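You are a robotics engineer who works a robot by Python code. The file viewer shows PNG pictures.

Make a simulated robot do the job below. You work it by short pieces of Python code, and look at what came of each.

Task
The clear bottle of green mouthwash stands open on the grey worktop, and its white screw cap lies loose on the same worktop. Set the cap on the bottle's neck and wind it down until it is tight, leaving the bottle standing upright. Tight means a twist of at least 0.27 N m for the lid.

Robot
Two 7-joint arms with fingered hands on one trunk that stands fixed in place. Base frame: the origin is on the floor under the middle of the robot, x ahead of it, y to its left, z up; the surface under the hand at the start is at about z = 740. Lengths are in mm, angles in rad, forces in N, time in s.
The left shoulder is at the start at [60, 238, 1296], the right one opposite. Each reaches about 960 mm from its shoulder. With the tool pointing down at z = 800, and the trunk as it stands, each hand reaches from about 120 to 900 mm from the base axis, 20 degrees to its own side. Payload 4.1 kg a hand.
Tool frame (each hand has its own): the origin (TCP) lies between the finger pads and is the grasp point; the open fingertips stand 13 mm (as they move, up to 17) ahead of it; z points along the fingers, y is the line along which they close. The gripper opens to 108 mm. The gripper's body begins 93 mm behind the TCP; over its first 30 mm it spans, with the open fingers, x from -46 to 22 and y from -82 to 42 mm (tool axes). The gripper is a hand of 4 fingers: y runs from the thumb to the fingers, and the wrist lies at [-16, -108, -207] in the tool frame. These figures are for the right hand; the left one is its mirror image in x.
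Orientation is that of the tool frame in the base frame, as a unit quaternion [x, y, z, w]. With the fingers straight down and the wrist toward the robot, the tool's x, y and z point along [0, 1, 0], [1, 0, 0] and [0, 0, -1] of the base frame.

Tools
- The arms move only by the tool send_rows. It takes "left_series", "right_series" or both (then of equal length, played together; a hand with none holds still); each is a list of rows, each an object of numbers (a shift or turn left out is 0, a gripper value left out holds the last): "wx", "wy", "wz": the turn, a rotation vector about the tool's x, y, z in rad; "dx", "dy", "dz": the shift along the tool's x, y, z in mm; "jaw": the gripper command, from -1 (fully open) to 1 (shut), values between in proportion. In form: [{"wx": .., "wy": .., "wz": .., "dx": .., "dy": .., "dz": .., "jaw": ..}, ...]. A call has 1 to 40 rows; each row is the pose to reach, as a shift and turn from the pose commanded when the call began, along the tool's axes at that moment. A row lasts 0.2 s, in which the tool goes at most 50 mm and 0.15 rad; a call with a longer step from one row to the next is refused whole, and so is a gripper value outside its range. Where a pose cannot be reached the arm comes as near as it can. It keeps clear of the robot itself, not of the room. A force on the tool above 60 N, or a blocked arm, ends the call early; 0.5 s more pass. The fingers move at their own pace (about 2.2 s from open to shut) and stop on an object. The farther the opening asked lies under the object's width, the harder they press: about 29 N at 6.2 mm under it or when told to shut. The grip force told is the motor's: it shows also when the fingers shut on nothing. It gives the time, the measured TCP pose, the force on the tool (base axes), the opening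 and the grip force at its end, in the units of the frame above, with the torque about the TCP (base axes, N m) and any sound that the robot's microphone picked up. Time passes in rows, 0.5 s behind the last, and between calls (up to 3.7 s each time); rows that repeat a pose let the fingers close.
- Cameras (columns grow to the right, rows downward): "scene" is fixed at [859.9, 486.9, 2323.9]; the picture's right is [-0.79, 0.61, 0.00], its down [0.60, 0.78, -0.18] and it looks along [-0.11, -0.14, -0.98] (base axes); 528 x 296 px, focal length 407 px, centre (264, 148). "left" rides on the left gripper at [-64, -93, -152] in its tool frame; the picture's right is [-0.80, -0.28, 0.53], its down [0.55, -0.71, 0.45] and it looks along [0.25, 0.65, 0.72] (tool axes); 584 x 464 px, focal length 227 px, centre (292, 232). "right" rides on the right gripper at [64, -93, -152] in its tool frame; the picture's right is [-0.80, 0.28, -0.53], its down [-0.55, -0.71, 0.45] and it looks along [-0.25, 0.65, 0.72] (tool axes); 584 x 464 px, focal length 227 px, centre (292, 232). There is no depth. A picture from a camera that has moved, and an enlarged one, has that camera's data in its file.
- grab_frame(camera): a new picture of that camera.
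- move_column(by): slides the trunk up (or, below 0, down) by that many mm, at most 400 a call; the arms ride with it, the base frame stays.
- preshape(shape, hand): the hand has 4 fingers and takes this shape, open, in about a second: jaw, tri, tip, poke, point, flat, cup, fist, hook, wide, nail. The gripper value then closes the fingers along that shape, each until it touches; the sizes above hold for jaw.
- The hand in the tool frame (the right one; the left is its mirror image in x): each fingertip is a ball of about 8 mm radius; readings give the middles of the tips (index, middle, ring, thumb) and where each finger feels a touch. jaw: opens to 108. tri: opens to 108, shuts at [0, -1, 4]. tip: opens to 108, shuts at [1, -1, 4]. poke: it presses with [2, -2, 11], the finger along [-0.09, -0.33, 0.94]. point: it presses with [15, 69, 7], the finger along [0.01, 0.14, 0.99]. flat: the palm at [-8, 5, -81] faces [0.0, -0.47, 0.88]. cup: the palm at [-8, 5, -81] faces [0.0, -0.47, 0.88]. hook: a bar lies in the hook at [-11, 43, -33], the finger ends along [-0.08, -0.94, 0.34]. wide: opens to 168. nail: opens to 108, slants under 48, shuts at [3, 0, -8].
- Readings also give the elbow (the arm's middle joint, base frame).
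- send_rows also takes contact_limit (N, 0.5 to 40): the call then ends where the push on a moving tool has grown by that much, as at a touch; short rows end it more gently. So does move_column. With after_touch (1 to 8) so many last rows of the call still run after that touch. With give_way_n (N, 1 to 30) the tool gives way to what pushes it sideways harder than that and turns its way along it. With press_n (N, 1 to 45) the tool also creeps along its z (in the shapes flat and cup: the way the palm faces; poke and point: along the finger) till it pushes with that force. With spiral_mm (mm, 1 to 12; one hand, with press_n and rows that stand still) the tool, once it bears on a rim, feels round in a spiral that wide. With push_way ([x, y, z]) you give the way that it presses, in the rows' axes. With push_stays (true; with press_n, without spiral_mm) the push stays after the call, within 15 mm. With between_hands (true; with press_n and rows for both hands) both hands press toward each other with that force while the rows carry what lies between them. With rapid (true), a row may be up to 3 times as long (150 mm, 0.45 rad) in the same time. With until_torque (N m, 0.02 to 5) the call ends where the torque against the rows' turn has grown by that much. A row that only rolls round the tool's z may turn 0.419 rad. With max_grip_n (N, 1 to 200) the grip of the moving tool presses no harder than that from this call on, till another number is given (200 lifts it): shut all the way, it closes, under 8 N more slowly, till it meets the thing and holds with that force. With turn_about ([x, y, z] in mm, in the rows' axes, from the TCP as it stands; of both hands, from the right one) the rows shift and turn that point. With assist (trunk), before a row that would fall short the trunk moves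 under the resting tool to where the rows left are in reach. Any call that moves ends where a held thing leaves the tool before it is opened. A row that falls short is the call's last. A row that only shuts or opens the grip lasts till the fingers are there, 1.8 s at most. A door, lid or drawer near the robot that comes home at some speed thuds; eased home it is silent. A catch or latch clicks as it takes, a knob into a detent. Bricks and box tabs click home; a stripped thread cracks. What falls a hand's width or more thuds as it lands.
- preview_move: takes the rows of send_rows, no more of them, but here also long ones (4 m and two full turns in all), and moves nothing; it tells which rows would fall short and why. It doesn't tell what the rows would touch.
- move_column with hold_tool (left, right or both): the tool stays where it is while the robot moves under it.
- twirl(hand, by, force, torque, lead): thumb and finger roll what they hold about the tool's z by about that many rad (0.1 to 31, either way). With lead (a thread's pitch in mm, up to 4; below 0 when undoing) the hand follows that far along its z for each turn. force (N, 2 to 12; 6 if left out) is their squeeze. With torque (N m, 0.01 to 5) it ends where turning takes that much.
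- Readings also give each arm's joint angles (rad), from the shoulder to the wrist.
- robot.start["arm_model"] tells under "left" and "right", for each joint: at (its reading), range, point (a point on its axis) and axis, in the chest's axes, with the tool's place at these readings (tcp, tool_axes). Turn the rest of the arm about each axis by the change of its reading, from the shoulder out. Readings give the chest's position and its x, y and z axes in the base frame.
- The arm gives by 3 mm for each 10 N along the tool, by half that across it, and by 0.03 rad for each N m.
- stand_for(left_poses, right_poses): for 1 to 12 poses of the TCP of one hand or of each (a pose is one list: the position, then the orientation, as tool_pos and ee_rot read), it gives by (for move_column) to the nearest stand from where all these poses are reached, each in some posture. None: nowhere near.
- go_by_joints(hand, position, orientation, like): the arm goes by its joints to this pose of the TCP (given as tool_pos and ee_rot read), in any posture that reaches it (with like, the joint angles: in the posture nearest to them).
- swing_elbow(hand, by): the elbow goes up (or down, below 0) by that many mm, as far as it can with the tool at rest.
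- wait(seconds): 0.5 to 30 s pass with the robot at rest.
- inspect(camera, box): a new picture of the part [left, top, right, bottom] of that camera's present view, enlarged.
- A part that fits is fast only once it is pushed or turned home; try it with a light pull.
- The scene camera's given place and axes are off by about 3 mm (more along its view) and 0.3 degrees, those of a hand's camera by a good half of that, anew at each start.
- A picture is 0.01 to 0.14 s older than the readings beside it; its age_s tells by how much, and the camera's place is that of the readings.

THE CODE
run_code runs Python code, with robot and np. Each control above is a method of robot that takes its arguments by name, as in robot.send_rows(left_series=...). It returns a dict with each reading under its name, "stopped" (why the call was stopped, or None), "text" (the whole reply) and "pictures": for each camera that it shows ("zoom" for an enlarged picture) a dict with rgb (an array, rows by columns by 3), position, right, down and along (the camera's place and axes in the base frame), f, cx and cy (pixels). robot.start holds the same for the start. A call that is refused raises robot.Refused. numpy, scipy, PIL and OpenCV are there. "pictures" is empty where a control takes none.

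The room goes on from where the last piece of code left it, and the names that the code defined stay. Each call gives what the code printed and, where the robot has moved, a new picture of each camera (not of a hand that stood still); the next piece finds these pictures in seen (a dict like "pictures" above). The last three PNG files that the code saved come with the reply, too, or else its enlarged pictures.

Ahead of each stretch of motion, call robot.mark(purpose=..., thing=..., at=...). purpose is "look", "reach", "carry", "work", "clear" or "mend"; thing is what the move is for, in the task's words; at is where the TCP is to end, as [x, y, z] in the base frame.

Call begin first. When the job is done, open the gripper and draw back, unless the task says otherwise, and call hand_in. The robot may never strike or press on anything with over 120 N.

Request:
begin()

```text
The code runs in /workdir/runs/start0.
t: 0.0
left_tool_pos: [376.0, 519.0, 1268.5]
left_ee_rot: [0.707, 0.707, -0.002, 0.0]
left_contact_force: [0.6, 0.0, -0.5]
left_torque: [0.02, 0.0, 0.01]
left_opening: 107.8
left_finger_force: 0.0
left_shape: jaw
left_fingertips: [[-8.8, 61.4, 4.2], [9.2, 61.7, 3.7], [27.8, 62.4, 0.4], [7.0, -60.8, 1.8]]
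left_joint angles: [-0.489, 1.4, 1.155, 2.347, 1.632, -1.588, 0.532]
left_elbow: [4.2, 614.3, 1267.6]
right_tool_pos: [689.3, 30.3, 1331.1]
right_ee_rot: [0.707, 0.707, -0.001, -0.001]
right_contact_force: [0.0, -0.1, -0.4]
right_torque: [-0.03, 0.0, 0.0]
right_opening: 107.6
right_finger_force: 0.1
right_shape: jaw
right_fingertips: [[9.4, 60.4, 4.2], [-10.4, 62.5, 4.4], [-27.2, 61.9, -1.2], [-7.4, -60.5, 2.5]]
right_joint angles: [1.843, 0.609, -1.107, 1.22, -1.878, 1.564, -2.161]
right_elbow: [446.4, -283.0, 1454.1]
trunk travel left (down, up): [-800.0, 140.0]
chest position: [4.5, 2.6, 1292.8]
chest axes: [[1.0, 0.0, -0.0031], [0.0, 1.0, -0.0021], [0.0031, 0.0021, 1.0]]
at 0 s; pictures: scene, right, left
```

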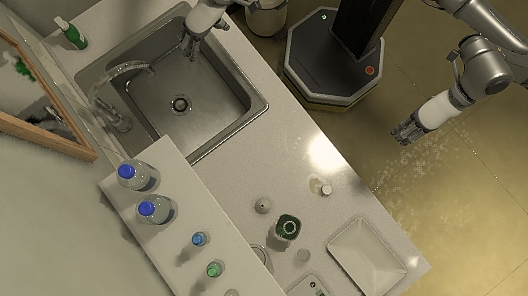

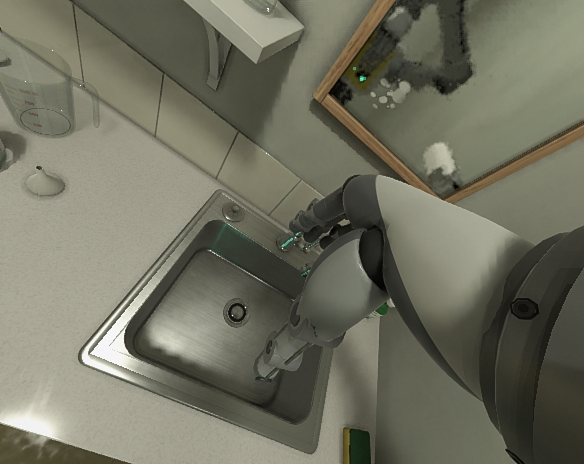

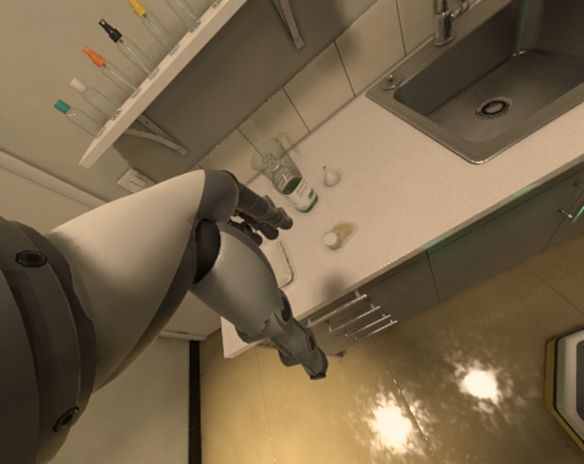

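```python
import json
print(robot.start.keys())
print(json.dumps(robot.start["arm_model"], default=str))
for k,v in robot.start["pictures"].items():
    print(k,{a:b for a,b in v.items() if a!='rgb'})
z1=robot.inspect(camera="scene",box=[240,160,360,280])
z2=robot.inspect(camera="left",box=[245,125,375,265])
print(z1['text']); print(z2['text'])
```

```text
dict_keys(['stopped', 'text', 't', 'left_tool_pos', 'left_ee_rot', 'left_contact_force', 'left_torque', 'left_opening', 'left_finger_force', 'left_shape', 'left_fingertips', 'left_joint angles', 'left_elbow', 'right_tool_pos', 'right_ee_rot', 'right_contact_force', 'right_torque', 'right_opening', 'right_finger_force', 'right_shape', 'right_fingertips', 'right_joint angles', 'right_elbow', 'trunk travel left (down, up)', 'chest position', 'chest axes', 'pictures', 'arm_model'])
{"left": {"at": [-0.48852, 1.39975, 1.15488, 2.34747, 1.63276, -1.58738, 0.53267], "range": [[-1.15192, 2.96706], [-0.40143, 2.56563], [-2.56563, 2.56563], [0.03491, 2.51327], [-2.86234, 2.86234], [-2.00713, 2.00713], [-3.00197, 3.00197]], "point": [[65.9, 163.0, 0.8], [55.7, 235.8, 3.4], [31.3, 347.2, -10.2], [-2.4, 614.7, -21.9], [80.4, 588.0, 45.7], [258.3, 529.7, 185.8], [291.6, 529.8, 142.0]], "axis": [[0.0009, -0.9547, -0.2975], [0.8844, 0.1396, -0.4453], [0.2126, -0.97, 0.1182], [0.6411, 0.0472, -0.766], [-0.675, 0.5096, -0.5336], [-0.4042, -0.8604, -0.3105], [-0.606, -0.0024, 0.7955]], "slides": [false, false, false, false, false, false, false], "tcp": [367.6, 514.1, -20.7], "tool_axes": [[0.0003, 1.0, 0.0032], [1.0, -0.0003, 0.0053], [0.0053, 0.0032, -1.0]]}, "right": {"at": [1.84394, 0.60842, -1.10619, 1.21999, -1.87815, 1.56451, -2.16054], "range": [[-1.15192, 2.96706], [-0.40143, 2.56563], [-2.56563, 2.56563], [0.03491, 2.51327], [-2.86234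, 2.86234], [-2.00713, 2.00713], [-3.00197, 3.00197]], "point": [[65.9, -168.3, 0.2], [86.8, -233.8, 26.5], [192.1, -258.5, 65.3], [442.1, -285.7, 163.1], [514.9, -214.8, 205.9], [572.0, 7.9, 248.3], [605.3, 8.0, 204.6]], "axis": [[-0.0009, -0.9559, 0.2936], [0.2726, -0.2827, -0.9197], [0.9164, -0.2148, 0.3376], [-0.375, -0.1662, 0.912], [0.4462, 0.83, 0.3347], [-0.6611, 0.5578, -0.5018], [0.606, 0.0025, -0.7955]], "slides": [false, false, false, false, false, false, false], "tcp": [681.3, 24.7, 42.0], "tool_axes": [[0.0, 1.0, 0.0032], [1.0, 0.0, 0.0052], [0.0052, 0.0032, -1.0]]}}
scene {'position': array([ 859.9,  486.9, 2323.9]), 'right': array([-0.7914,  0.6113,  0.    ]), 'down': array([ 0.6017,  0.779 , -0.1763]), 'along': array([-0.1078, -0.1396, -0.9843]), 'f': 406.6, 'cx': 264.0, 'cy': 148.0, 'age_s': 0.097}
right {'position': array([ 595.9,   94.5, 1481.4]), 'right': array([ 0.2846, -0.7982,  0.531 ]), 'down': array([-0.7059, -0.5492, -0.4473]), 'along': array([ 0.6486, -0.2475, -0.7197]), 'f': 227.0, 'cx': 292.0, 'cy': 232.0, 'age_s': 0.034}
left {'position': array([ 282.2,  454.5, 1418.3]), 'right': array([-0.2842, -0.7973, -0.5324]), 'down': array([-0.706 ,  0.5498, -0.4465]), 'along': array([ 0.6488,  0.249 , -0.7191]), 'f': 227.0, 'cx': 292.0, 'cy': 232.0, 'age_s': 0.019}
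2.47 times; it has an f, cx and cy of its own
3.31 times; it has an f, cx and cy of its own
at 0 s; pictures: 002_zoom.png, 003_zoom.png
```

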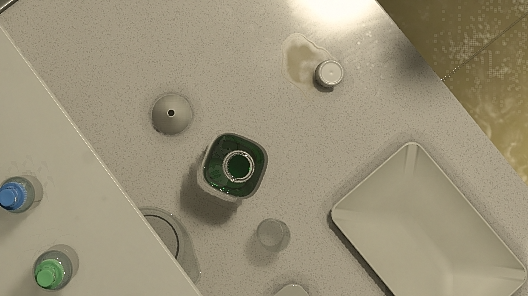

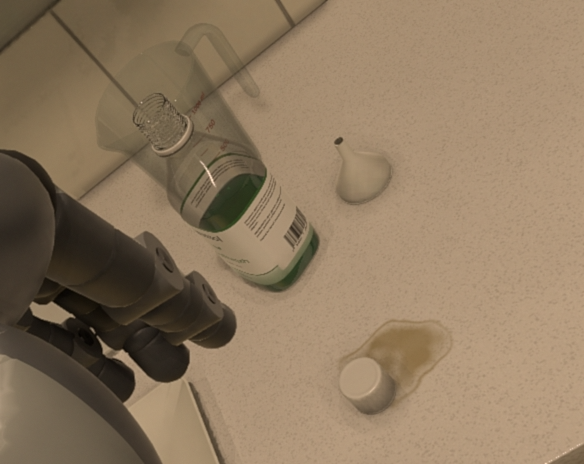

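```python
from PIL import Image
from scipy.spatial.transform import Rotation as Rot
def ray(p,u,v):
    d=p['along']+p['right']*(u-p['cx'])/p['f']+p['down']*(v-p['cy'])/p['f']
    return np.array(p['position']),d/np.linalg.norm(d)
def proj(p,X):
    d=np.array(X)-p['position']
    return np.array([p['cx']+p['f']*(d@p['right'])/(d@p['along']),p['cy']+p['f']*(d@p['down'])/(d@p['along'])])
def atz(p,u,v,z):
    o,d=ray(p,u,v); return o+d*(z-o[2])/d[2]
def tri(rays):
    A=np.zeros((3,3));b=np.zeros(3)
    for o,d in rays:
        M=np.eye(3)-np.outer(d,d);A+=M;b+=M@o
    X=np.linalg.solve(A,b)
    return X,[np.linalg.norm(np.cross(X-o,d)) for o,d in rays]
def zoom(cam,box):
    r=robot.inspect(camera=cam,box=box); p=r['pictures']['zoom']; print(r['text'],{a:b for a,b in p.items() if a!='rgb'},p['rgb'].shape); return p
sb=zoom("scene",[260,205,312,255])
sc=zoom("scene",[300,170,350,210])
lb=zoom("left",[262,138,334,220])
```

```text
5.92 times; it has an f, cx and cy of its own {'position': array([ 859.9,  486.9, 2323.9]), 'right': array([-0.7914,  0.6113,  0.    ]), 'down': array([ 0.6017,  0.779 , -0.1763]), 'along': array([-0.1078, -0.1396, -0.9843]), 'f': 2407.2, 'cx': 133.8, 'cy': -337.4, 'age_s': 0.097} (296, 528, 3)
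7.40 times; it has an f, cx and cy of its own {'position': array([ 859.9,  486.9, 2323.9]), 'right': array([-0.7914,  0.6113,  0.    ]), 'down': array([ 0.6017,  0.779 , -0.1763]), 'along': array([-0.1078, -0.1396, -0.9843]), 'f': 3009.0, 'cx': -187.4, 'cy': -162.8, 'age_s': 0.097} (296, 528, 3)
5.66 times; it has an f, cx and cy of its own {'position': array([ 282.2,  454.5, 1418.3]), 'right': array([-0.2842, -0.7973, -0.5324]), 'down': array([-0.706 ,  0.5498, -0.4465]), 'along': array([ 0.6488,  0.249 , -0.7191]), 'f': 1284.3, 'cx': 258.0, 'cy': 531.9, 'age_s': 0.019} (464, 584, 3)
at 0 s; pictures: 004_zoom.png, 005_zoom.png, 006_zoom.png
```

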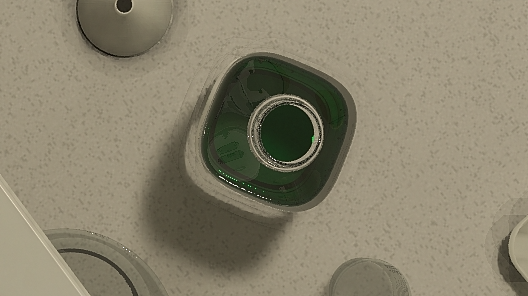

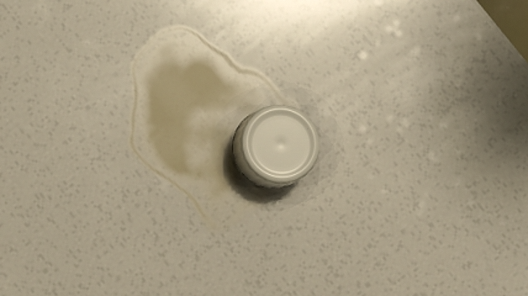

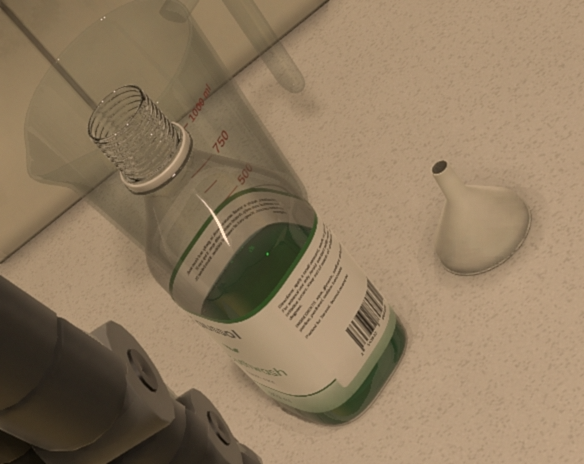

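```python
lc=zoom("left",[305,215,365,260])
rb=zoom("right",[0,20,150,220])
sall=zoom("scene",[130,100,440,296])
```

```text
9.73 times; it has an f, cx and cy of its own {'position': array([ 282.2,  454.5, 1418.3]), 'right': array([-0.2842, -0.7973, -0.5324]), 'down': array([-0.706 ,  0.5498, -0.4465]), 'along': array([ 0.6488,  0.249 , -0.7191]), 'f': 2209.1, 'cx': -126.5, 'cy': 178.5, 'age_s': 0.019} (464, 584, 3)
2.32 times; it has an f, cx and cy of its own {'position': array([ 595.9,   94.5, 1481.4]), 'right': array([ 0.2846, -0.7982,  0.531 ]), 'down': array([-0.7059, -0.5492, -0.4473]), 'along': array([ 0.6486, -0.2475, -0.7197]), 'f': 526.6, 'cx': 677.4, 'cy': 491.8, 'age_s': 0.034} (464, 584, 3)
1.51 times; it has an f, cx and cy of its own {'position': array([ 859.9,  486.9, 2323.9]), 'right': array([-0.7914,  0.6113,  0.    ]), 'down': array([ 0.6017,  0.779 , -0.1763]), 'along': array([-0.1078, -0.1396, -0.9843]), 'f': 614.1, 'cx': 232.3, 'cy': 72.5, 'age_s': 0.097} (296, 528, 3)
at 0 s; pictures: 007_zoom.png, 008_zoom.png, 009_zoom.png
```

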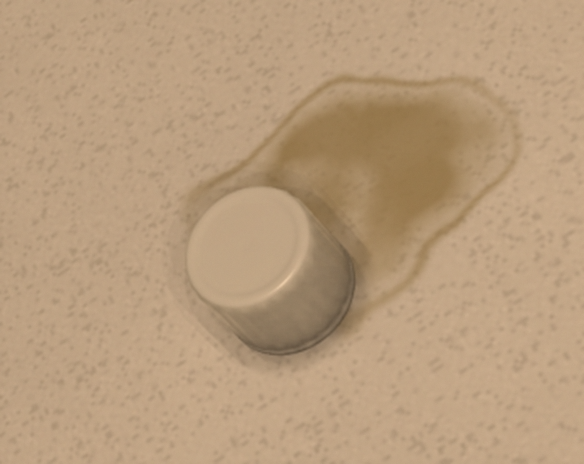

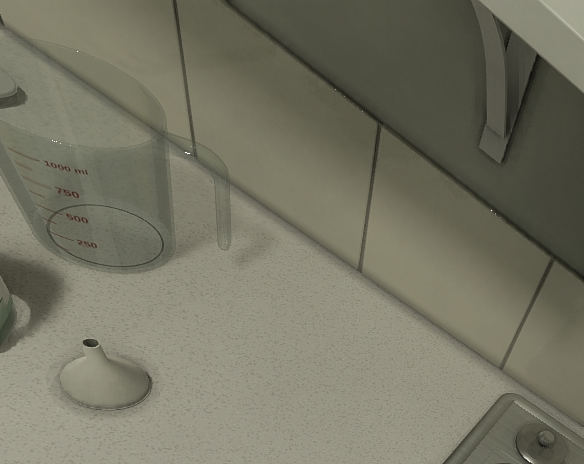

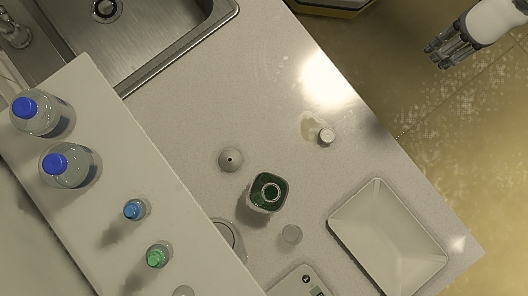

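```python
np.set_printoptions(precision=1,suppress=True)
print('cap top',tri([ray(sc,280,143),ray(lc,248,246)]))
print('neck top',tri([ray(sb,289,132),ray(lb,117,115)]))
print('collar',tri([ray(sb,285,133),ray(lb,155,158)]))
print('funnel tip',tri([ray(sb,124,5),ray(lb,439,167),ray(rb,91,343)]))
print('funnel tip LR',tri([ray(lb,439,167),ray(rb,91,343)]))
print('funnel tip SL',tri([ray(lb,439,167),ray(sb,124,5)]))
print('stain',tri([ray(sc,165,27),ray(lc,513,120)]))
S=robot.start['pictures']['scene'];L=robot.start['pictures']['left'];Rr=robot.start['pictures']['right']
for n,uv in dict(corner=(431,267),edge1=(372,190),edge2=(280,80),tray1=(359,216),tray2=(326,248),tray3=(408,270),cup=(303,255),scale=(311,275),jug=(255,256),sink=(269,106)).items():
    print(n,atz(S,*uv,740))
print('shelf',tri([ray(S,167,135),ray(Rr,304,28)]),tri([ray(S,98,184),ray(Rr,256,53)]))
print('shelf',tri([ray(S,167,135),ray(Rr,256,53)]),tri([ray(S,98,184),ray(Rr,304,28)]))
for n,p in dict(S=S,L=L,R=Rr).items():
    Image.fromarray(p['rgb']).resize((p['rgb'].shape[1]*2,p['rgb'].shape[0]*2),Image.LANCZOS).save(n+'.png')
```

```text
cap top (array([624.5, 533.3, 931.5]), [np.float64(1.5578814116271706), np.float64(1.557881411627127)])
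neck top (array([ 810.9,  547.3, 1118.4]), [np.float64(0.8402617981467024), np.float64(0.8402617981465942)])
collar (array([ 811.6,  547.8, 1088.5]), [np.float64(0.998659165346491), np.float64(0.9986591653462802)])
funnel tip (array([832. , 443.2, 963.1]), [np.float64(2.7458243969457596), np.float64(2.5232805818074966), np.float64(3.4315160468219448)])
funnel tip LR (array([826.9, 440.7, 968.1]), [np.float64(1.0562690063306752), np.float64(1.0562690063304159)])
funnel tip SL (array([834.3, 442.9, 963.1]), [np.float64(1.788921782416317), np.float64(1.788921782416278)])
stain (array([628.8, 458.4, 908.1]), [np.float64(1.704515834395547), np.float64(1.704515834395503)])
corner [ 467.3 1005.9  740. ]
edge1 [455.7 650.  740. ]
edge2 [462.5  79.1 740. ]
tray1 [559.8 695.5 740. ]
tray2 [735.8 710.7 740. ]
tray3 [543.  961.3 740. ]
cup [820.9 677.5 740. ]
scale [842.6 752.6 740. ]
jug [966.7 569.5 740. ]
sink [565.3 138.4 740. ]
shelf (array([ 923.9,  169.1, 1399.7]), [np.float64(24.081791809134113), np.float64(24.08179180913419)]) (array([1116.4,  197.1, 1299.4]), [np.float64(39.46362220741327), np.float64(39.46362220741337)])
shelf (array([ 920.6,  180.9, 1355.6]), [np.float64(1.0404902757370778), np.float64(1.040490275737047)]) (array([1118.2,  178. , 1364.2]), [np.float64(1.5588379712817664), np.float64(1.5588379712818274)])
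at 0 s; pictures: S.png, L.png, R.png
```

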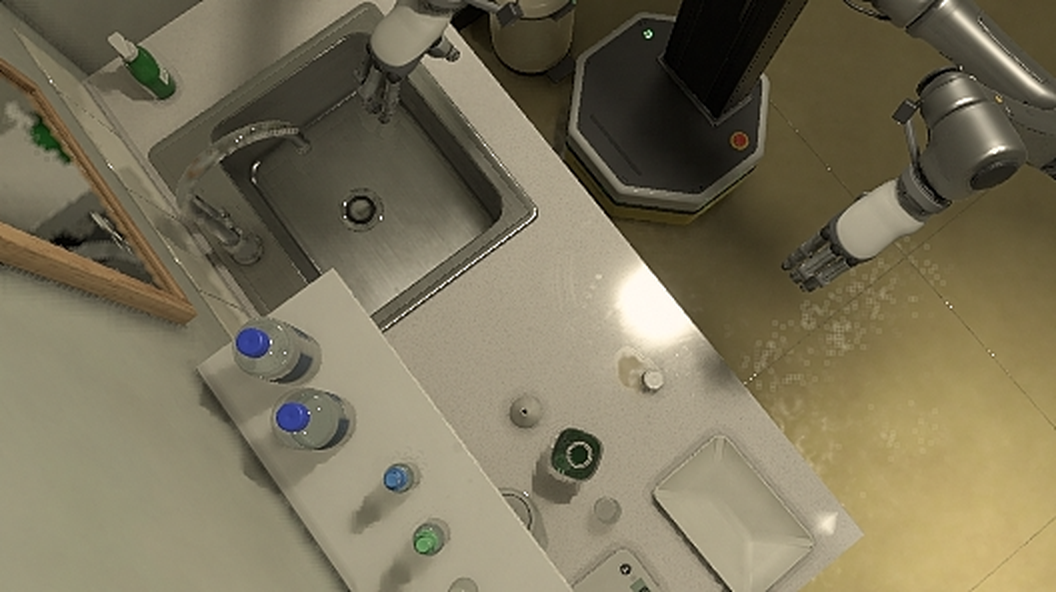

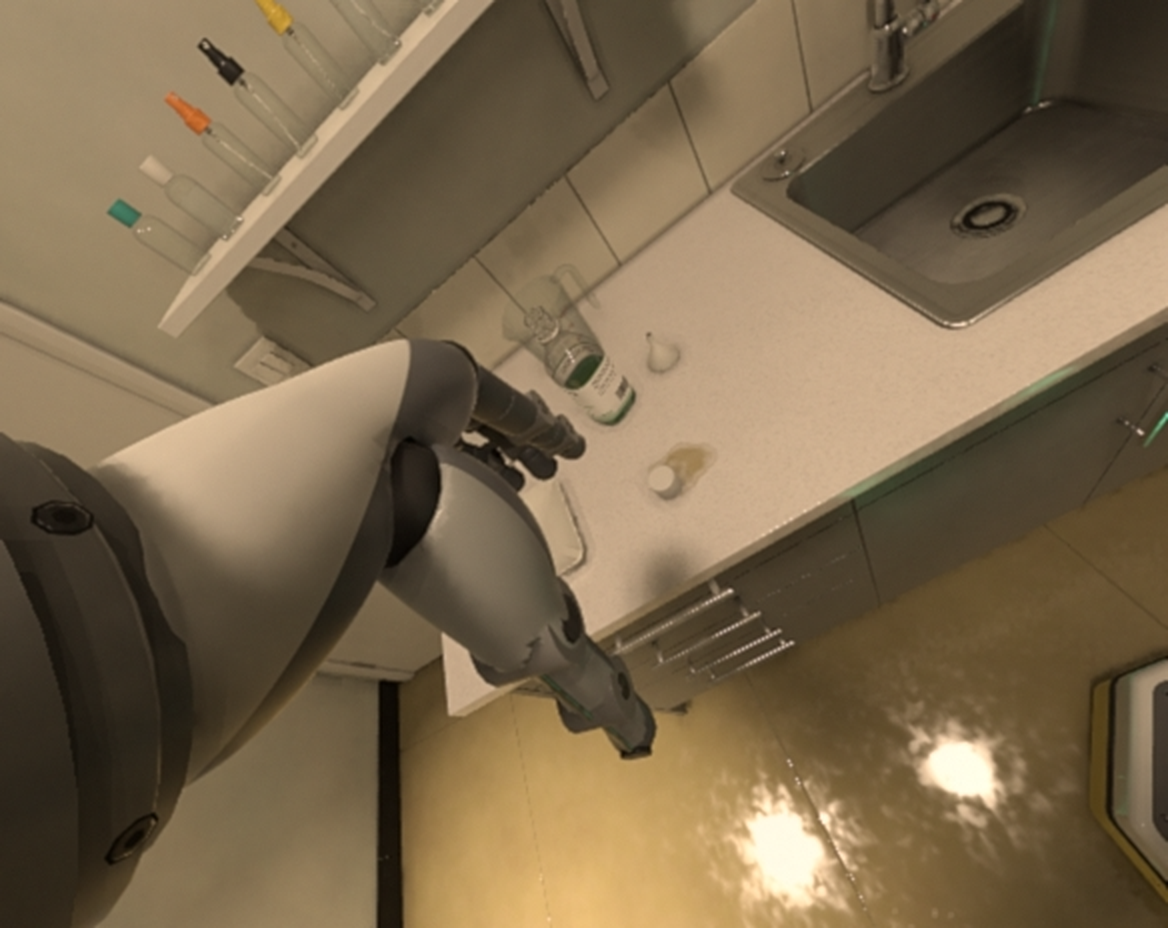

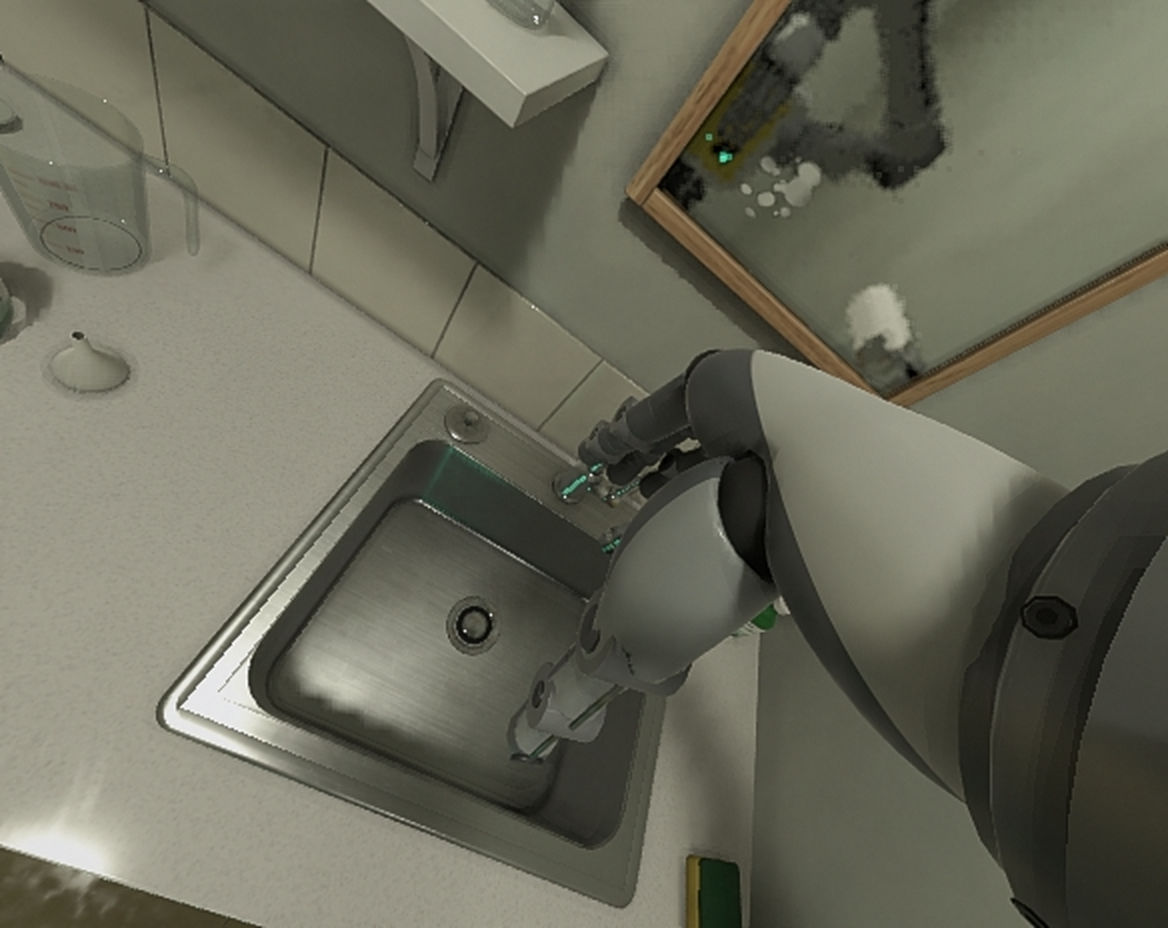

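```python
def Rdown(phi):
    p=np.radians(phi); y=np.array([np.cos(p),np.sin(p),0]); z=np.array([0,0,-1.]); x=np.cross(y,z)
    return Rot.from_matrix(np.c_[x,y,z])
def row(p0,R0,p,R,jaw=None):
    d=R0.inv().apply(np.array(p,float)-np.array(p0,float)); w=(R0.inv()*R).as_rotvec()
    r=dict(dx=float(d[0]),dy=float(d[1]),dz=float(d[2]),wx=float(w[0]),wy=float(w[1]),wz=float(w[2]))
    if jaw is not None: r['jaw']=float(jaw)
    return r
st=robot.start
pL=np.array(st['left_tool_pos']);RL=Rot.from_quat(st['left_ee_rot'])
pR=np.array(st['right_tool_pos']);RR=Rot.from_quat(st['right_ee_rot'])
neck=np.array([811,547,1118.])
for ph in [-20,-10,0,10,30,50,60,70,80]:
    r=robot.preview_move(left_series=[row(pL,RL,[811,547,1160],Rdown(30)),row(pL,RL,[811,547,1112],Rdown(30)),row(pL,RL,[811,547,1112],Rdown(ph))])
    print(ph,r['text'])
print(robot.stand_for(right_poses=[[624,533,917]+list(Rdown(45).as_quat())])['text'])
for n,uv in dict(corner=(431,267),edge1=(372,190),edge2=(280,80),tray1=(359,216),tray2=(326,248),tray3=(408,270),cup=(303,255),scale=(311,275),jug=(255,256),sink=(269,106)).items():
    print(n,atz(S,*uv,903))
print('sink corner',tri([ray(S,269,106),ray(L,477,164),ray(Rr,79,358)]))
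```

```text
-20 every row is in reach
left fingertips at the last pose, as now bent (base frame): [[864.0, 517.0, 1110.0], [871.0, 535.0, 1110.0], [877.0, 551.0, 1114.0], [755.0, 574.0, 1112.0]]
-10 every row is in reach
left fingertips at the last pose, as now bent (base frame): [[868.0, 527.0, 1110.0], [872.0, 545.0, 1110.0], [875.0, 563.0, 1114.0], [751.0, 564.0, 1112.0]]
0 every row is in reach
left fingertips at the last pose, as now bent (base frame): [[871.0, 537.0, 1110.0], [872.0, 556.0, 1110.0], [871.0, 574.0, 1114.0], [748.0, 553.0, 1112.0]]
10 every row is in reach
left fingertips at the last pose, as now bent (base frame): [[871.0, 548.0, 1110.0], [869.0, 567.0, 1110.0], [866.0, 585.0, 1114.0], [748.0, 543.0, 1111.0]]
30 every row is in reach
left fingertips at the last pose, as now bent (base frame): [[867.0, 569.0, 1110.0], [858.0, 586.0, 1110.0], [849.0, 602.0, 1114.0], [753.0, 522.0, 1111.0]]
50 every row is in reach
left fingertips at the last pose, as now bent (base frame): [[856.0, 587.0, 1110.0], [842.0, 600.0, 1110.0], [828.0, 612.0, 1114.0], [765.0, 504.0, 1111.0]]
60 every row is in reach
left fingertips at the last pose, as now bent (base frame): [[848.0, 595.0, 1110.0], [832.0, 605.0, 1110.0], [816.0, 614.0, 1114.0], [773.0, 497.0, 1111.0]]
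70 every row is in reach
left fingertips at the last pose, as now bent (base frame): [[839.0, 601.0, 1110.0], [821.0, 608.0, 1110.0], [804.0, 614.0, 1114.0], [782.0, 491.0, 1111.0]]
80 every row is in reach
left fingertips at the last pose, as now bent (base frame): [[829.0, 605.0, 1110.0], [810.0, 609.0, 1110.0], [793.0, 612.0, 1114.0], [792.0, 488.0, 1111.0]]
by: None
corner [507.7 952.5 903. ]
edge1 [497.3 633.2 903. ]
edge2 [503.4 121.1 903. ]
tray1 [590.7 674.  903. ]
tray2 [748.6 687.7 903. ]
tray3 [575.6 912.5 903. ]
cup [824.9 657.9 903. ]
scale [844.4 725.3 903. ]
jug [955.7 561.  903. ]
sink [595.6 174.3 903. ]
sink corner (array([594.8, 173. , 908.7]), [np.float64(3.051781305464649), np.float64(1.6630622339578494), np.float64(3.338882671312468)])
at 0 s; pictures: scene
```

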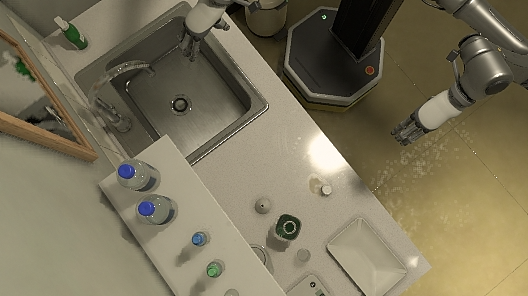

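```python
for ph in [-60,-45,-30,90,100,120]:
    r=robot.preview_move(left_series=[row(pL,RL,[811,547,1160],Rdown(30)),row(pL,RL,[811,547,1112],Rdown(30)),row(pL,RL,[811,547,1112],Rdown(ph))])
    print(ph,r['text'].split('left fingertips')[0])
AM=robot.start['arm_model']
def fk(hand,q,chest=None,axes=None):
    m=AM[hand]; chest=np.array(st['chest position'] if chest is None else chest); A=np.array(st['chest axes'] if axes is None else axes).T
    T=np.eye(4); pts=[]
    for i in range(7):
        a=np.array(m['axis'][i]);a/=np.linalg.norm(a);p=np.array(m['point'][i])
        pts.append(chest+A@(T[:3,:3]@p+T[:3,3]))
        R=Rot.from_rotvec(a*(q[i]-m['at'][i])).as_matrix();Ti=np.eye(4);Ti[:3,:3]=R;Ti[:3,3]=p-R@p
        T=T@Ti
    tcp=chest+A@(T[:3,:3]@np.array(m['tcp'])+T[:3,3]); Rm=A@T[:3,:3]@np.array(m['tool_axes']).T
    return tcp,Rot.from_matrix(Rm),np.array(pts)
print(fk('left',st['left_joint angles']))
# right side grasp
def Rside(az,pitch,hand='right'):
    a=np.radians(az);p=np.radians(pitch)
    z=np.array([np.cos(a)*np.cos(p),np.sin(a)*np.cos(p),-np.sin(p)])
    y=np.array([np.sin(a),-np.cos(a),0])*(1 if hand=='right' else -1)
    x=np.cross(y,z); return Rot.from_matrix(np.c_[x,y,z])
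for P in [[811,547,1020],[760,500,1020],[720,450,1020],[680,400,1020],[640,340,1020]]:
    for az in [60,75]:
        print(P,az,robot.stand_for(right_poses=[P+list(Rside(az,10).as_quat())])['text'])
```

```text
-60 left hand would fall short: row 3 (row 3: the arm is stretched; short by 1.0 mm and 0.611 rad; no clear posture reaches the last pose from here; with assist the robot looks for a place from which the rows are in reach)

-45 left hand would fall short: row 3 (row 3: the arm is stretched; short by 2.0 mm and 0.349 rad; no clear posture reaches the last pose from here; it does with the tool turned by [0.367, -0.367, 0.0] rad about the base axes; with assist the robot looks for a place from which the rows are in reach)

-30 left hand would fall short: row 3 (row 3: the arm is stretched; short by 2.0 mm and 0.087 rad; no clear posture reaches the last pose from here; it does with the tool turned by [0.454, -0.262, 0.0] rad about the base axes; with assist the robot looks for a place from which the rows are in reach)

90 every row is in reach

100 left hand would fall short: row 3 (row 3: the arm is stretched; short by 0.0 mm and 0.244 rad; no clear posture reaches the last pose from here; it does with the tool turned by [0.087, -0.524, 0.0] rad about the base axes; with assist the robot looks for a place from which the rows are in reach)

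120 left hand would fall short: row 3 (row 3: the arm is stretched; short by 1.0 mm and 0.576 rad; no clear posture reaches the last pose from here; with assist the robot looks for a place from which the rows are in reach)

(array([ 372. ,  517.1, 1269.9]), Rotation.from_matrix(array([[-0.,  1.,  0.],
                            [ 1.,  0.,  0.],
                            [ 0.,  0., -1.]])), array([[  70.4,  165.6, 1293.1],
       [  60.2,  238.4, 1295.5],
       [  35.7,  349.8, 1281.8],
       [   2. ,  617.3, 1269.7],
       [  85. ,  590.7, 1337.1],
       [ 263.4,  532.8, 1476.8],
       [ 296.6,  532.9, 1432.8]]))
[811, 547, 1020] 60 by: None
[811, 547, 1020] 75 by: None
[760, 500, 1020] 60 by: None
[760, 500, 1020] 75 by: None
[720, 450, 1020] 60 by: None
[720, 450, 1020] 75 by: None
[680, 400, 1020] 60 by: -200.0
[680, 400, 1020] 75 by: -200.0
[640, 340, 1020] 60 by: -200.0
[640, 340, 1020] 75 by: -100.0
at 0 s; pictures: scene
```

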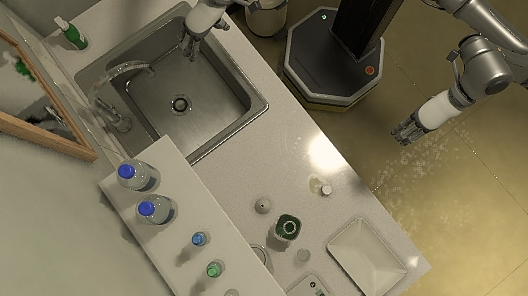

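```python
from scipy.spatial.transform import Slerp
from scipy.interpolate import CubicSpline, PchipInterpolator
last=dict(robot.start)
def pose(h='left'):
    return np.array(last[h+'_tool_pos'],float),Rot.from_quat(last[h+'_ee_rot'])
def show(r,h='left'):
    global last
    last=r
    print('t',r['t'],'stopped',r['stopped'])
    R=Rot.from_quat(r[h+'_ee_rot']).as_matrix()
    print(h,'pos',r[h+'_tool_pos'],'phi %.1f'%np.degrees(np.arctan2(R[1,1],R[0,1])),'z',np.round(R[:,2],3).tolist(),'F',r[h+'_contact_force'],'T',r[h+'_torque'],'open',r[h+'_opening'],'grip',r[h+'_finger_force'])
    print(' tips',r[h+'_fingertips'],'q',r[h+'_joint angles'],'elbow',r[h+'_elbow'])
    known=('t:','left_','right_','trunk travel','chest ')
    print(' ',[l for l in r['text'].split('\n') if not l.startswith(known) or 'touch' in l or 'mean' in l])
def path(p0,R0,pts,R1,n,jaw0=None,jaw1=None,rot_end=1.0):
    P=np.array([p0]+[np.array(p,float) for p in pts]); s=np.r_[0,np.cumsum(np.linalg.norm(np.diff(P,axis=0),axis=1))]; s/=s[-1]
    f=PchipInterpolator(s,P) if len(P)>2 else (lambda u:P[0]+(P[1]-P[0])*u)
    sl=Slerp([0,1],Rot.concatenate([R0,R1])); rows=[]
    for i in range(1,n+1):
        t=i/n; u=0.35*t+0.65*(3*t*t-2*t**3)
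        j=None if jaw1 is None else jaw0+(jaw1-jaw0)*u
        rows.append(row(p0,R0,f(u),sl(min(1,u/rot_end)),j))
    D=np.array([[0]*6]+[[r[k] for k in('dx','dy','dz','wx','wy','wz')] for r in rows]);d=np.diff(D,axis=0)
    print('max step',np.linalg.norm(d[:,:3],axis=1).max().round(1),np.linalg.norm(d[:,3:],axis=1).max().round(3))
    return rows
robot.mark(purpose="reach",thing="white screw cap",at=[624,533,923])
r=robot.preshape(shape="tri",hand="left"); show(r)
p0,R0=pose()
rows=path(p0,R0,[[560,529,1100],[624,533,985]],Rdown(30),12,-1,-0.3)
print(robot.preview_move(left_series=rows)['text'])
r=robot.send_rows(left_series=rows); show(r)
print(r['text'])
```

```text
t 0.9 stopped None
left pos [376.2, 518.8, 1268.4] phi -0.0 z [-0.003, -0.003, -1.0] F [0.1, 0.0, 0.3] T [-0.01, -0.03, -0.04] open 105.2 grip 0.0
 tips [[-10.3, 60.7, 4.4], [9.2, 61.7, 3.7], [27.1, -7.6, -56.4], [7.0, -60.8, 1.8]] q [-0.489, 1.4, 1.154, 2.347, 1.634, -1.587, 0.534] elbow [4.2, 614.3, 1267.6]
  []
max step 41.4 0.057
left hand would fall short: row 12 (row 12: joint 1, 2 at its end (1 is at the shoulder); short by 10.0 mm and 0.017 rad; another posture of the arm reaches the last pose; with assist the robot looks for a place from which the rows are in reach)
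left fingertips at the last pose, as now bent (base frame): [[681.0, 555.0, 982.0], [671.0, 573.0, 982.0], [602.0, 552.0, 1044.0], [566.0, 509.0, 984.0]]
t 4.5 stopped None
left pos [617.5, 530.8, 996.6] phi 29.1 z [0.001, 0.002, -1.0] F [-0.1, -0.5, 0.8] T [0.0, 0.01, 0.01] open 69.0 grip 0.1
 tips [[-9.6, 43.2, 3.9], [9.0, 42.7, 3.8], [25.7, -7.4, -59.4], [5.3, -43.2, 2.3]] q [-1.145, 2.546, 0.223, 1.747, 0.466, -0.332, 2.363] elbow [284.6, 495.6, 1460.3]
  ['left hand out of reach, approached as far as the arm can: row 12 (row 12: joint 1, 2 at its end (1 is at the shoulder); short by 14.0 mm and 0.017 rad)', "left joints allow a turn about the tool's z of: [0.0, 0.0]"]
t: 4.5
left_tool_pos: [617.5, 530.8, 996.6]
left_ee_rot: [0.507, 0.862, 0.001, 0.0]
left_contact_force: [-0.1, -0.5, 0.8]
left_torque: [0.0, 0.01, 0.01]
left_opening: 69.0
left_finger_force: 0.1
left_shape: tri
left_fingertips: [[-9.6, 43.2, 3.9], [9.0, 42.7, 3.8], [25.7, -7.4, -59.4], [5.3, -43.2, 2.3]]
left_joint angles: [-1.145, 2.546, 0.223, 1.747, 0.466, -0.332, 2.363]
left_elbow: [284.6, 495.6, 1460.3]
left hand out of reach, approached as far as the arm can: row 12 (row 12: joint 1, 2 at its end (1 is at the shoulder); short by 14.0 mm and 0.017 rad)
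right_tool_pos: [690.5, 31.3, 1330.9]
right_ee_rot: [0.707, 0.707, -0.001, -0.001]
right_contact_force: [0.6, -0.6, 0.6]
right_torque: [0.05, -0.02, 0.0]
right_opening: 107.6
right_finger_force: 0.0
right_shape: jaw
right_fingertips: [[9.4, 60.4, 4.2], [-10.4, 62.5, 4.4], [-27.2, 61.9, -1.2], [-7.4, -60.5, 2.5]]
right_joint angles: [1.845, 0.607, -1.107, 1.225, -1.878, 1.567, -2.155]
right_elbow: [448.9, -283.0, 1456.6]
left joints allow a turn about the tool's z of: [0.0, 0.0]
trunk travel left (down, up): [-800.0, 140.0]
chest position: [5.5, 2.2, 1294.2]
chest axes: [[1.0, 0.0, -0.0041], [0.0, 1.0, -0.0018], [0.0041, 0.0018, 1.0]]
at 5 s; pictures: scene, left
```

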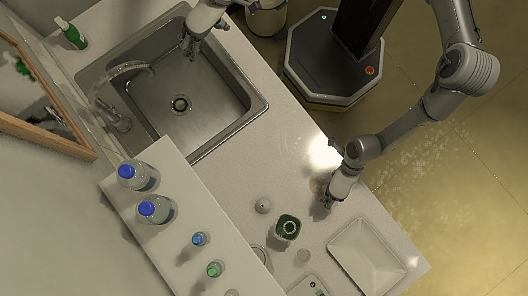

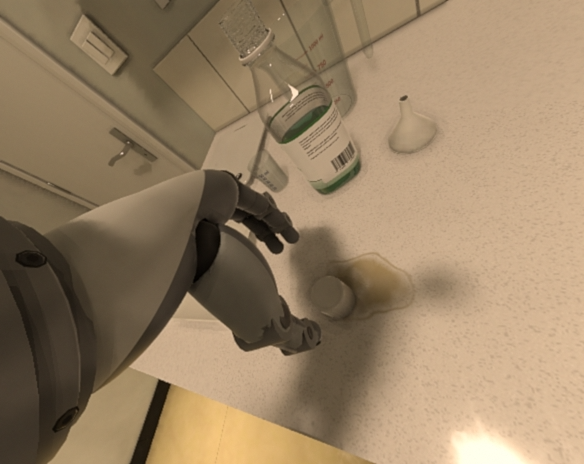

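```python
L1=seen['left']
p0,R0=pose()
for tgt,ph in [([811,547,1160],30),([811,547,1112],70),([811,547,1112],-10)]:
    print(tgt,ph,robot.preview_move(left_series=[row(p0,R0,[680,540,1160],Rdown(30)),row(p0,R0,tgt,Rdown(ph))])['text'].split('left fingertips')[0])
from scipy.optimize import least_squares
rng=np.array(AM['left']['range'])
def ik(p,R,q0,h='left',dz=0,w=0.02):
    ch=np.array(last['chest position'])+[0,0,dz]
    def res(q):
        t,Rq,_=fk(h,q,ch,last['chest axes']); return np.r_[(t-p),200*(Rq.inv()*R).as_rotvec(),w*(q-q0)]
    s=least_squares(res,np.clip(q0,rng[:,0]+1e-3,rng[:,1]-1e-3),bounds=(rng[:,0],rng[:,1])); return s.x,np.linalg.norm(s.fun[:6])
np.set_printoptions(precision=2,suppress=True)
qn=np.array(last['left_joint angles'])
print(fk('left',qn,last['chest position'],last['chest axes'])[0])
for dz in [0,-100,-200]:
    for tgt,ph in [([624,533,923],30),([811,547,1160],30),([811,547,1112],70),([811,547,1112],30),([811,547,1112],-10)]:
        q,e=ik(np.array(tgt),Rdown(ph),qn,dz=dz); print('flip',dz,tgt,ph,q,round(e,1))
qreg=np.array([1.7,0.6,-1.9+np.pi*0,1.7,0.47,-0.33,2.36])
for s3 in [-1.5,1.5]:
  for tgt,ph in [([624,533,985],30),([624,533,923],30),([811,547,1112],70),([811,547,1112],30),([811,547,1112],-10)]:
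    q0=qreg.copy();q0[2]=s3
    q,e=ik(np.array(tgt),Rdown(ph),q0); print('reg',tgt,ph,q,round(e,1),fk('left',q)[2][3])
l1c=zoom('left',[295,255,375,335]); l1n=zoom('left',[205,0,305,80]); l1b=zoom('left',[200,0,450,205])
```

```text
[811, 547, 1160] 30 left hand would fall short: row 2 (row 2: joint 1, 2 at its end (1 is at the shoulder); short by 78.0 mm and 0.0 rad; another posture of the arm reaches the last pose; with assist the robot looks for a place from which the rows are in reach)

[811, 547, 1112] 70 left hand would fall short: row 2 (row 2: joint 1, 2 at its end (1 is at the shoulder); short by 99.0 mm and 0.489 rad; another posture of the arm reaches the last pose; with assist the robot looks for a place from which the rows are in reach)

[811, 547, 1112] -10 left hand would fall short: row 2 (row 2: joint 1, 2 at its end (1 is at the shoulder); short by 87.0 mm and 0.419 rad; another posture of the arm reaches the last pose; with assist the robot looks for a place from which the rows are in reach)

[ 614.82  529.54 1000.3 ]
flip 0 [624, 533, 923] 30 [-1.15  2.57  0.13  1.74  0.14 -0.29  2.73] 64.9
flip 0 [811, 547, 1160] 30 [-1.15  2.57  0.67  1.38  1.42 -0.47  1.34] 62.2
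flip 0 [811, 547, 1112] 70 [-1.15  2.57  0.66  1.49  1.3  -0.73  2.06] 104.6
flip 0 [811, 547, 1112] 30 [-1.15  2.57  0.56  1.45  1.22 -0.36  1.58] 77.6
flip 0 [811, 547, 1112] -10 [-1.15  2.57  0.6   1.39  1.9  -0.15  0.36] 83.0
flip -100 [624, 533, 923] 30 [-1.08  2.57  0.19  1.75  0.61 -0.31  2.26] 0.0
flip -100 [811, 547, 1160] 30 [-1.15  2.57  0.92  1.2   1.62 -0.72  1.01] 46.9
flip -100 [811, 547, 1112] 70 [-1.15  2.57  0.86  1.36  1.41 -0.94  1.83] 82.1
flip -100 [811, 547, 1112] 30 [-1.15  2.57  0.8   1.29  1.56 -0.6   1.14] 51.7
flip -100 [811, 547, 1112] -10 [-1.15  2.57  0.44  1.01  0.11  0.48  2.19] 62.8
flip -200 [624, 533, 923] 30 [-0.76  2.57  0.08  1.85  1.14 -0.35  1.76] 0.0
flip -200 [811, 547, 1160] 30 [-1.15  2.57  1.17  1.06  1.61 -0.94  0.84] 50.5
flip -200 [811, 547, 1112] 70 [-1.15  2.57  1.08  1.22  1.42 -1.14  1.65] 77.2
flip -200 [811, 547, 1112] 30 [-1.15  2.57  1.05  1.12  1.64 -0.84  0.91] 46.7
flip -200 [811, 547, 1112] -10 [-1.15  2.57  0.63  0.75 -0.18  0.73  2.41] 59.3
reg [624, 533, 985] 30 [ 1.5   1.5  -2.16  1.86  0.66 -0.68  1.82] 0.0 [ 253.33  573.78 1387.04]
reg [624, 533, 923] 30 [ 1.37  1.41 -2.17  1.76  0.49 -0.62  2.  ] 0.0 [ 277.15  567.39 1354.87]
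reg [811, 547, 1112] 70 [ 1.47  0.95 -1.63  0.9   1.21 -1.31  1.59] 0.0 [ 415.   439.5 1339.4]
reg [811, 547, 1112] 30 [ 1.47  1.15 -1.66  1.13  1.32 -0.89  1.01] 0.0 [ 367.1   497.08 1360.38]
reg [811, 547, 1112] -10 [ 1.24  1.07 -1.01  0.86  1.59 -1.01 -0.18] 0.0 [ 373.85  494.68 1303.44]
reg [624, 533, 985] 30 [1.62 0.07 2.32 1.86 2.45 0.98 1.64] 0.0 [ 470.44  170.36 1290.97]
reg [624, 533, 923] 30 [1.45 0.02 2.28 1.77 2.57 0.98 1.69] 0.0 [ 461.16  171.46 1225.3 ]
reg [811, 547, 1112] 70 [1.74 0.21 2.16 1.3  1.57 0.65 3.  ] 44.3 [ 472.94  208.85 1359.55]
reg [811, 547, 1112] 30 [1.85 0.5  2.57 1.13 1.38 0.56 2.37] 0.0 [ 456.45  295.99 1419.49]
reg [811, 547, 1112] -10 [1.7  0.64 2.57 0.85 1.56 1.   1.72] 0.0 [ 447.53  363.46 1378.27]
5.80 times; it has an f, cx and cy of its own {'position': array([ 566.8,  429.8, 1148.3]), 'right': array([ 0.14, -0.83, -0.53]), 'down': array([-0.88,  0.14, -0.45]), 'along': array([ 0.45,  0.53, -0.72]), 'f': 1316.4, 'cx': 42.6, 'cy': -133.4, 'age_s': 0.017} (464, 584, 3)
5.80 times; it has an f, cx and cy of its own {'position': array([ 566.8,  429.8, 1148.3]), 'right': array([ 0.14, -0.83, -0.53]), 'down': array([-0.88,  0.14, -0.45]), 'along': array([ 0.45,  0.53, -0.72]), 'f': 1316.4, 'cx': 506.6, 'cy': 1345.6, 'age_s': 0.017} (464, 584, 3)
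2.26 times; it has an f, cx and cy of its own {'position': array([ 566.8,  429.8, 1148.3]), 'right': array([ 0.14, -0.83, -0.53]), 'down': array([-0.88,  0.14, -0.45]), 'along': array([ 0.45,  0.53, -0.72]), 'f': 513.7, 'cx': 217.3, 'cy': 525.1, 'age_s': 0.017} (464, 584, 3)
at 5 s; pictures: scene, 045_zoom.png, 046_zoom.png, 047_zoom.png
```

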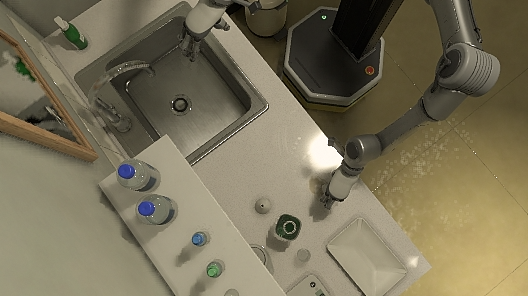

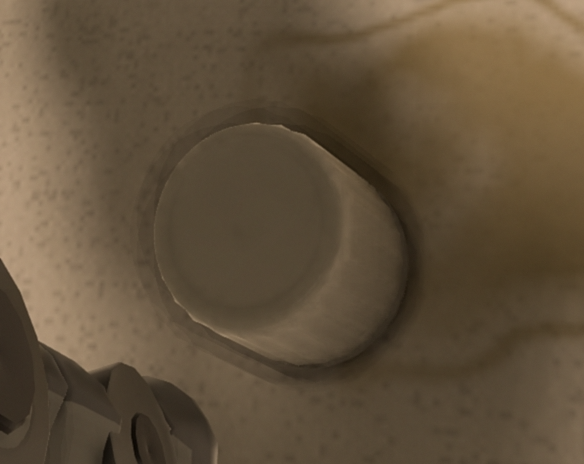

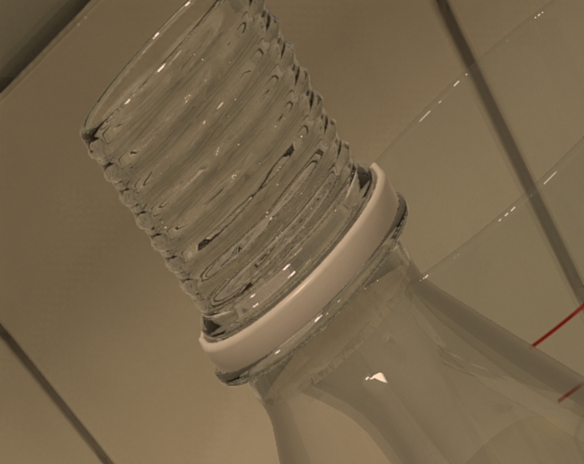

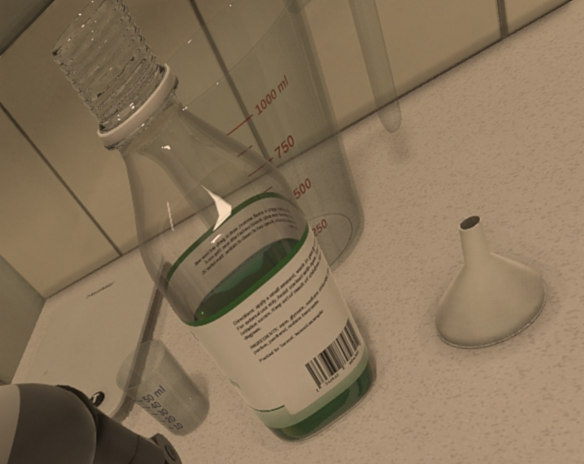

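```python
ch,ax=last['chest position'],last['chest axes']
for tgt,ph in [([624,533,1000],30),([624,533,1000],60),([624,533,1000],0)]:
  for q0 in [[1.5,1.5,-2.16,1.86,0.66,-0.68,1.82],[1.0,1.3,-1.6,1.86,0.9,-0.9,1.6],[0.6,1.2,-1.0,1.86,1.1,-1.2,1.3]]:
    q,e=ik(np.array(tgt),Rdown(ph),np.array(q0))
    print(tgt,ph,q,round(e,1),'elbow',fk('left',q,ch,ax)[2][3])
    out=[]
    for s in np.linspace(0,1,9):
        t,Rq,pts=fk('left',qn+(q-qn)*s,ch,ax); out.append(np.r_[t,np.degrees(np.arccos(-Rq.as_matrix()[2,2]))].round().astype(int).tolist())
    print('   ',out)
```

```text
[624, 533, 1000] 30 [ 1.54  1.52 -2.16  1.88  0.7  -0.7   1.78] 0.0 elbow [ 249.11  574.05 1395.95]
    [[615, 530, 1000, 0], [591, 648, 1097, 10], [539, 732, 1144, 15], [493, 775, 1133, 15], [476, 773, 1084, 12], [495, 731, 1027, 10], [536, 663, 988, 9], [583, 590, 978, 6], [624, 533, 1000, 0]]
[624, 533, 1000] 30 [ 1.06  1.55 -1.53  1.89  0.75 -0.87  1.57] 0.0 elbow [ 223.68  594.07 1339.98]
code9:9: RuntimeWarning: invalid value encountered in arccos
  t,Rq,pts=fk('left',qn+(q-qn)*s,ch,ax); out.append(np.r_[t,np.degrees(np.arccos(-Rq.as_matrix()[2,2]))].round().astype(int).tolist())
code9:9: RuntimeWarning: invalid value encountered in cast
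  t,Rq,pts=fk('left',qn+(q-qn)*s,ch,ax); out.append(np.r_[t,np.degrees(np.arccos(-Rq.as_matrix()[2,2]))].round().astype(int).tolist())
    [[615, 530, 1000, 0], [601, 630, 1087, 10], [564, 705, 1137, 15], [525, 750, 1144, 16], [504, 762, 1115, 14], [509, 739, 1070, 11], [539, 687, 1027, 7], [581, 614, 1002, 4], [624, 533, 1000, -9223372036854775808]]
[624, 533, 1000] 30 [ 0.59  1.44 -0.88  1.88  0.75 -1.07  1.36] 0.0 elbow [ 202.7   601.26 1263.65]
    [[615, 530, 1000, 0], [608, 617, 1078, 10], [581, 685, 1126, 15], [550, 730, 1139, 17], [529, 747, 1122, 16], [527, 734, 1085, 13], [547, 691, 1045, 8], [582, 622, 1013, 4], [624, 533, 1000, 0]]
[624, 533, 1000] 60 [ 1.56  1.4  -2.13  1.87  0.91 -1.07  2.16] 0.0 elbow [ 289.38  552.85 1394.88]
    [[615, 530, 1000, 0], [591, 660, 1102, 11], [533, 751, 1146, 17], [483, 794, 1126, 17], [467, 788, 1066, 15], [490, 737, 1002, 13], [536, 661, 964, 12], [584, 585, 962, 8], [624, 533, 1000, 0]]
[624, 533, 1000] 60 [ 1.12  1.44 -1.52  1.87  0.85 -1.28  1.99] 0.0 elbow [ 262.99  577.98 1327.19]
    [[615, 530, 1000, 0], [602, 643, 1095, 12], [559, 728, 1147, 18], [514, 778, 1147, 20], [491, 789, 1109, 18], [499, 759, 1055, 13], [533, 698, 1010, 9], [579, 617, 990, 5], [624, 533, 1000, 0]]
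[624, 533, 1000] 60 [ 0.7   1.32 -0.92  1.84  0.73 -1.49  1.8 ] 0.0 elbow [ 243.48  582.4  1240.53]
    [[615, 530, 1000, 0], [610, 633, 1089, 12], [577, 713, 1142, 19], [537, 765, 1152, 22], [511, 783, 1125, 20], [511, 765, 1079, 16], [536, 713, 1033, 10], [578, 632, 1004, 5], [624, 533, 1000, -9223372036854775808]]
[624, 533, 1000] 0 [ 1.68  1.52 -2.43  1.76  0.68 -0.19  1.39] 0.0 elbow [ 245.72  570.27 1415.38]
    [[615, 530, 1000, 0], [586, 651, 1098, 9], [530, 735, 1141, 12], [482, 774, 1124, 11], [469, 766, 1069, 9], [492, 718, 1011, 9], [536, 647, 974, 10], [584, 578, 970, 7], [624, 533, 1000, 0]]
[624, 533, 1000] 0 [ 1.12  1.6  -1.62  1.82  1.02 -0.46  0.9 ] 0.0 elbow [ 210.26  596.94 1355.65]
    [[615, 530, 1000, 0], [599, 628, 1086, 9], [561, 701, 1136, 13], [523, 745, 1142, 13], [502, 756, 1114, 10], [508, 734, 1070, 6], [538, 682, 1029, 4], [580, 611, 1003, 3], [624, 533, 1000, 0]]
[624, 533, 1000] 0 [ 0.6   1.52 -0.9   1.81  1.07 -0.7   0.7 ] 0.0 elbow [ 187.5   607.38 1288.7 ]
    [[615, 530, 1000, 0], [607, 612, 1075, 8], [582, 677, 1122, 13], [552, 720, 1136, 14], [531, 736, 1121, 12], [530, 725, 1087, 9], [548, 685, 1048, 5], [583, 619, 1016, 2], [624, 533, 1000, 0]]
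at 5 s; pictures: none, as the robot has not moved
```

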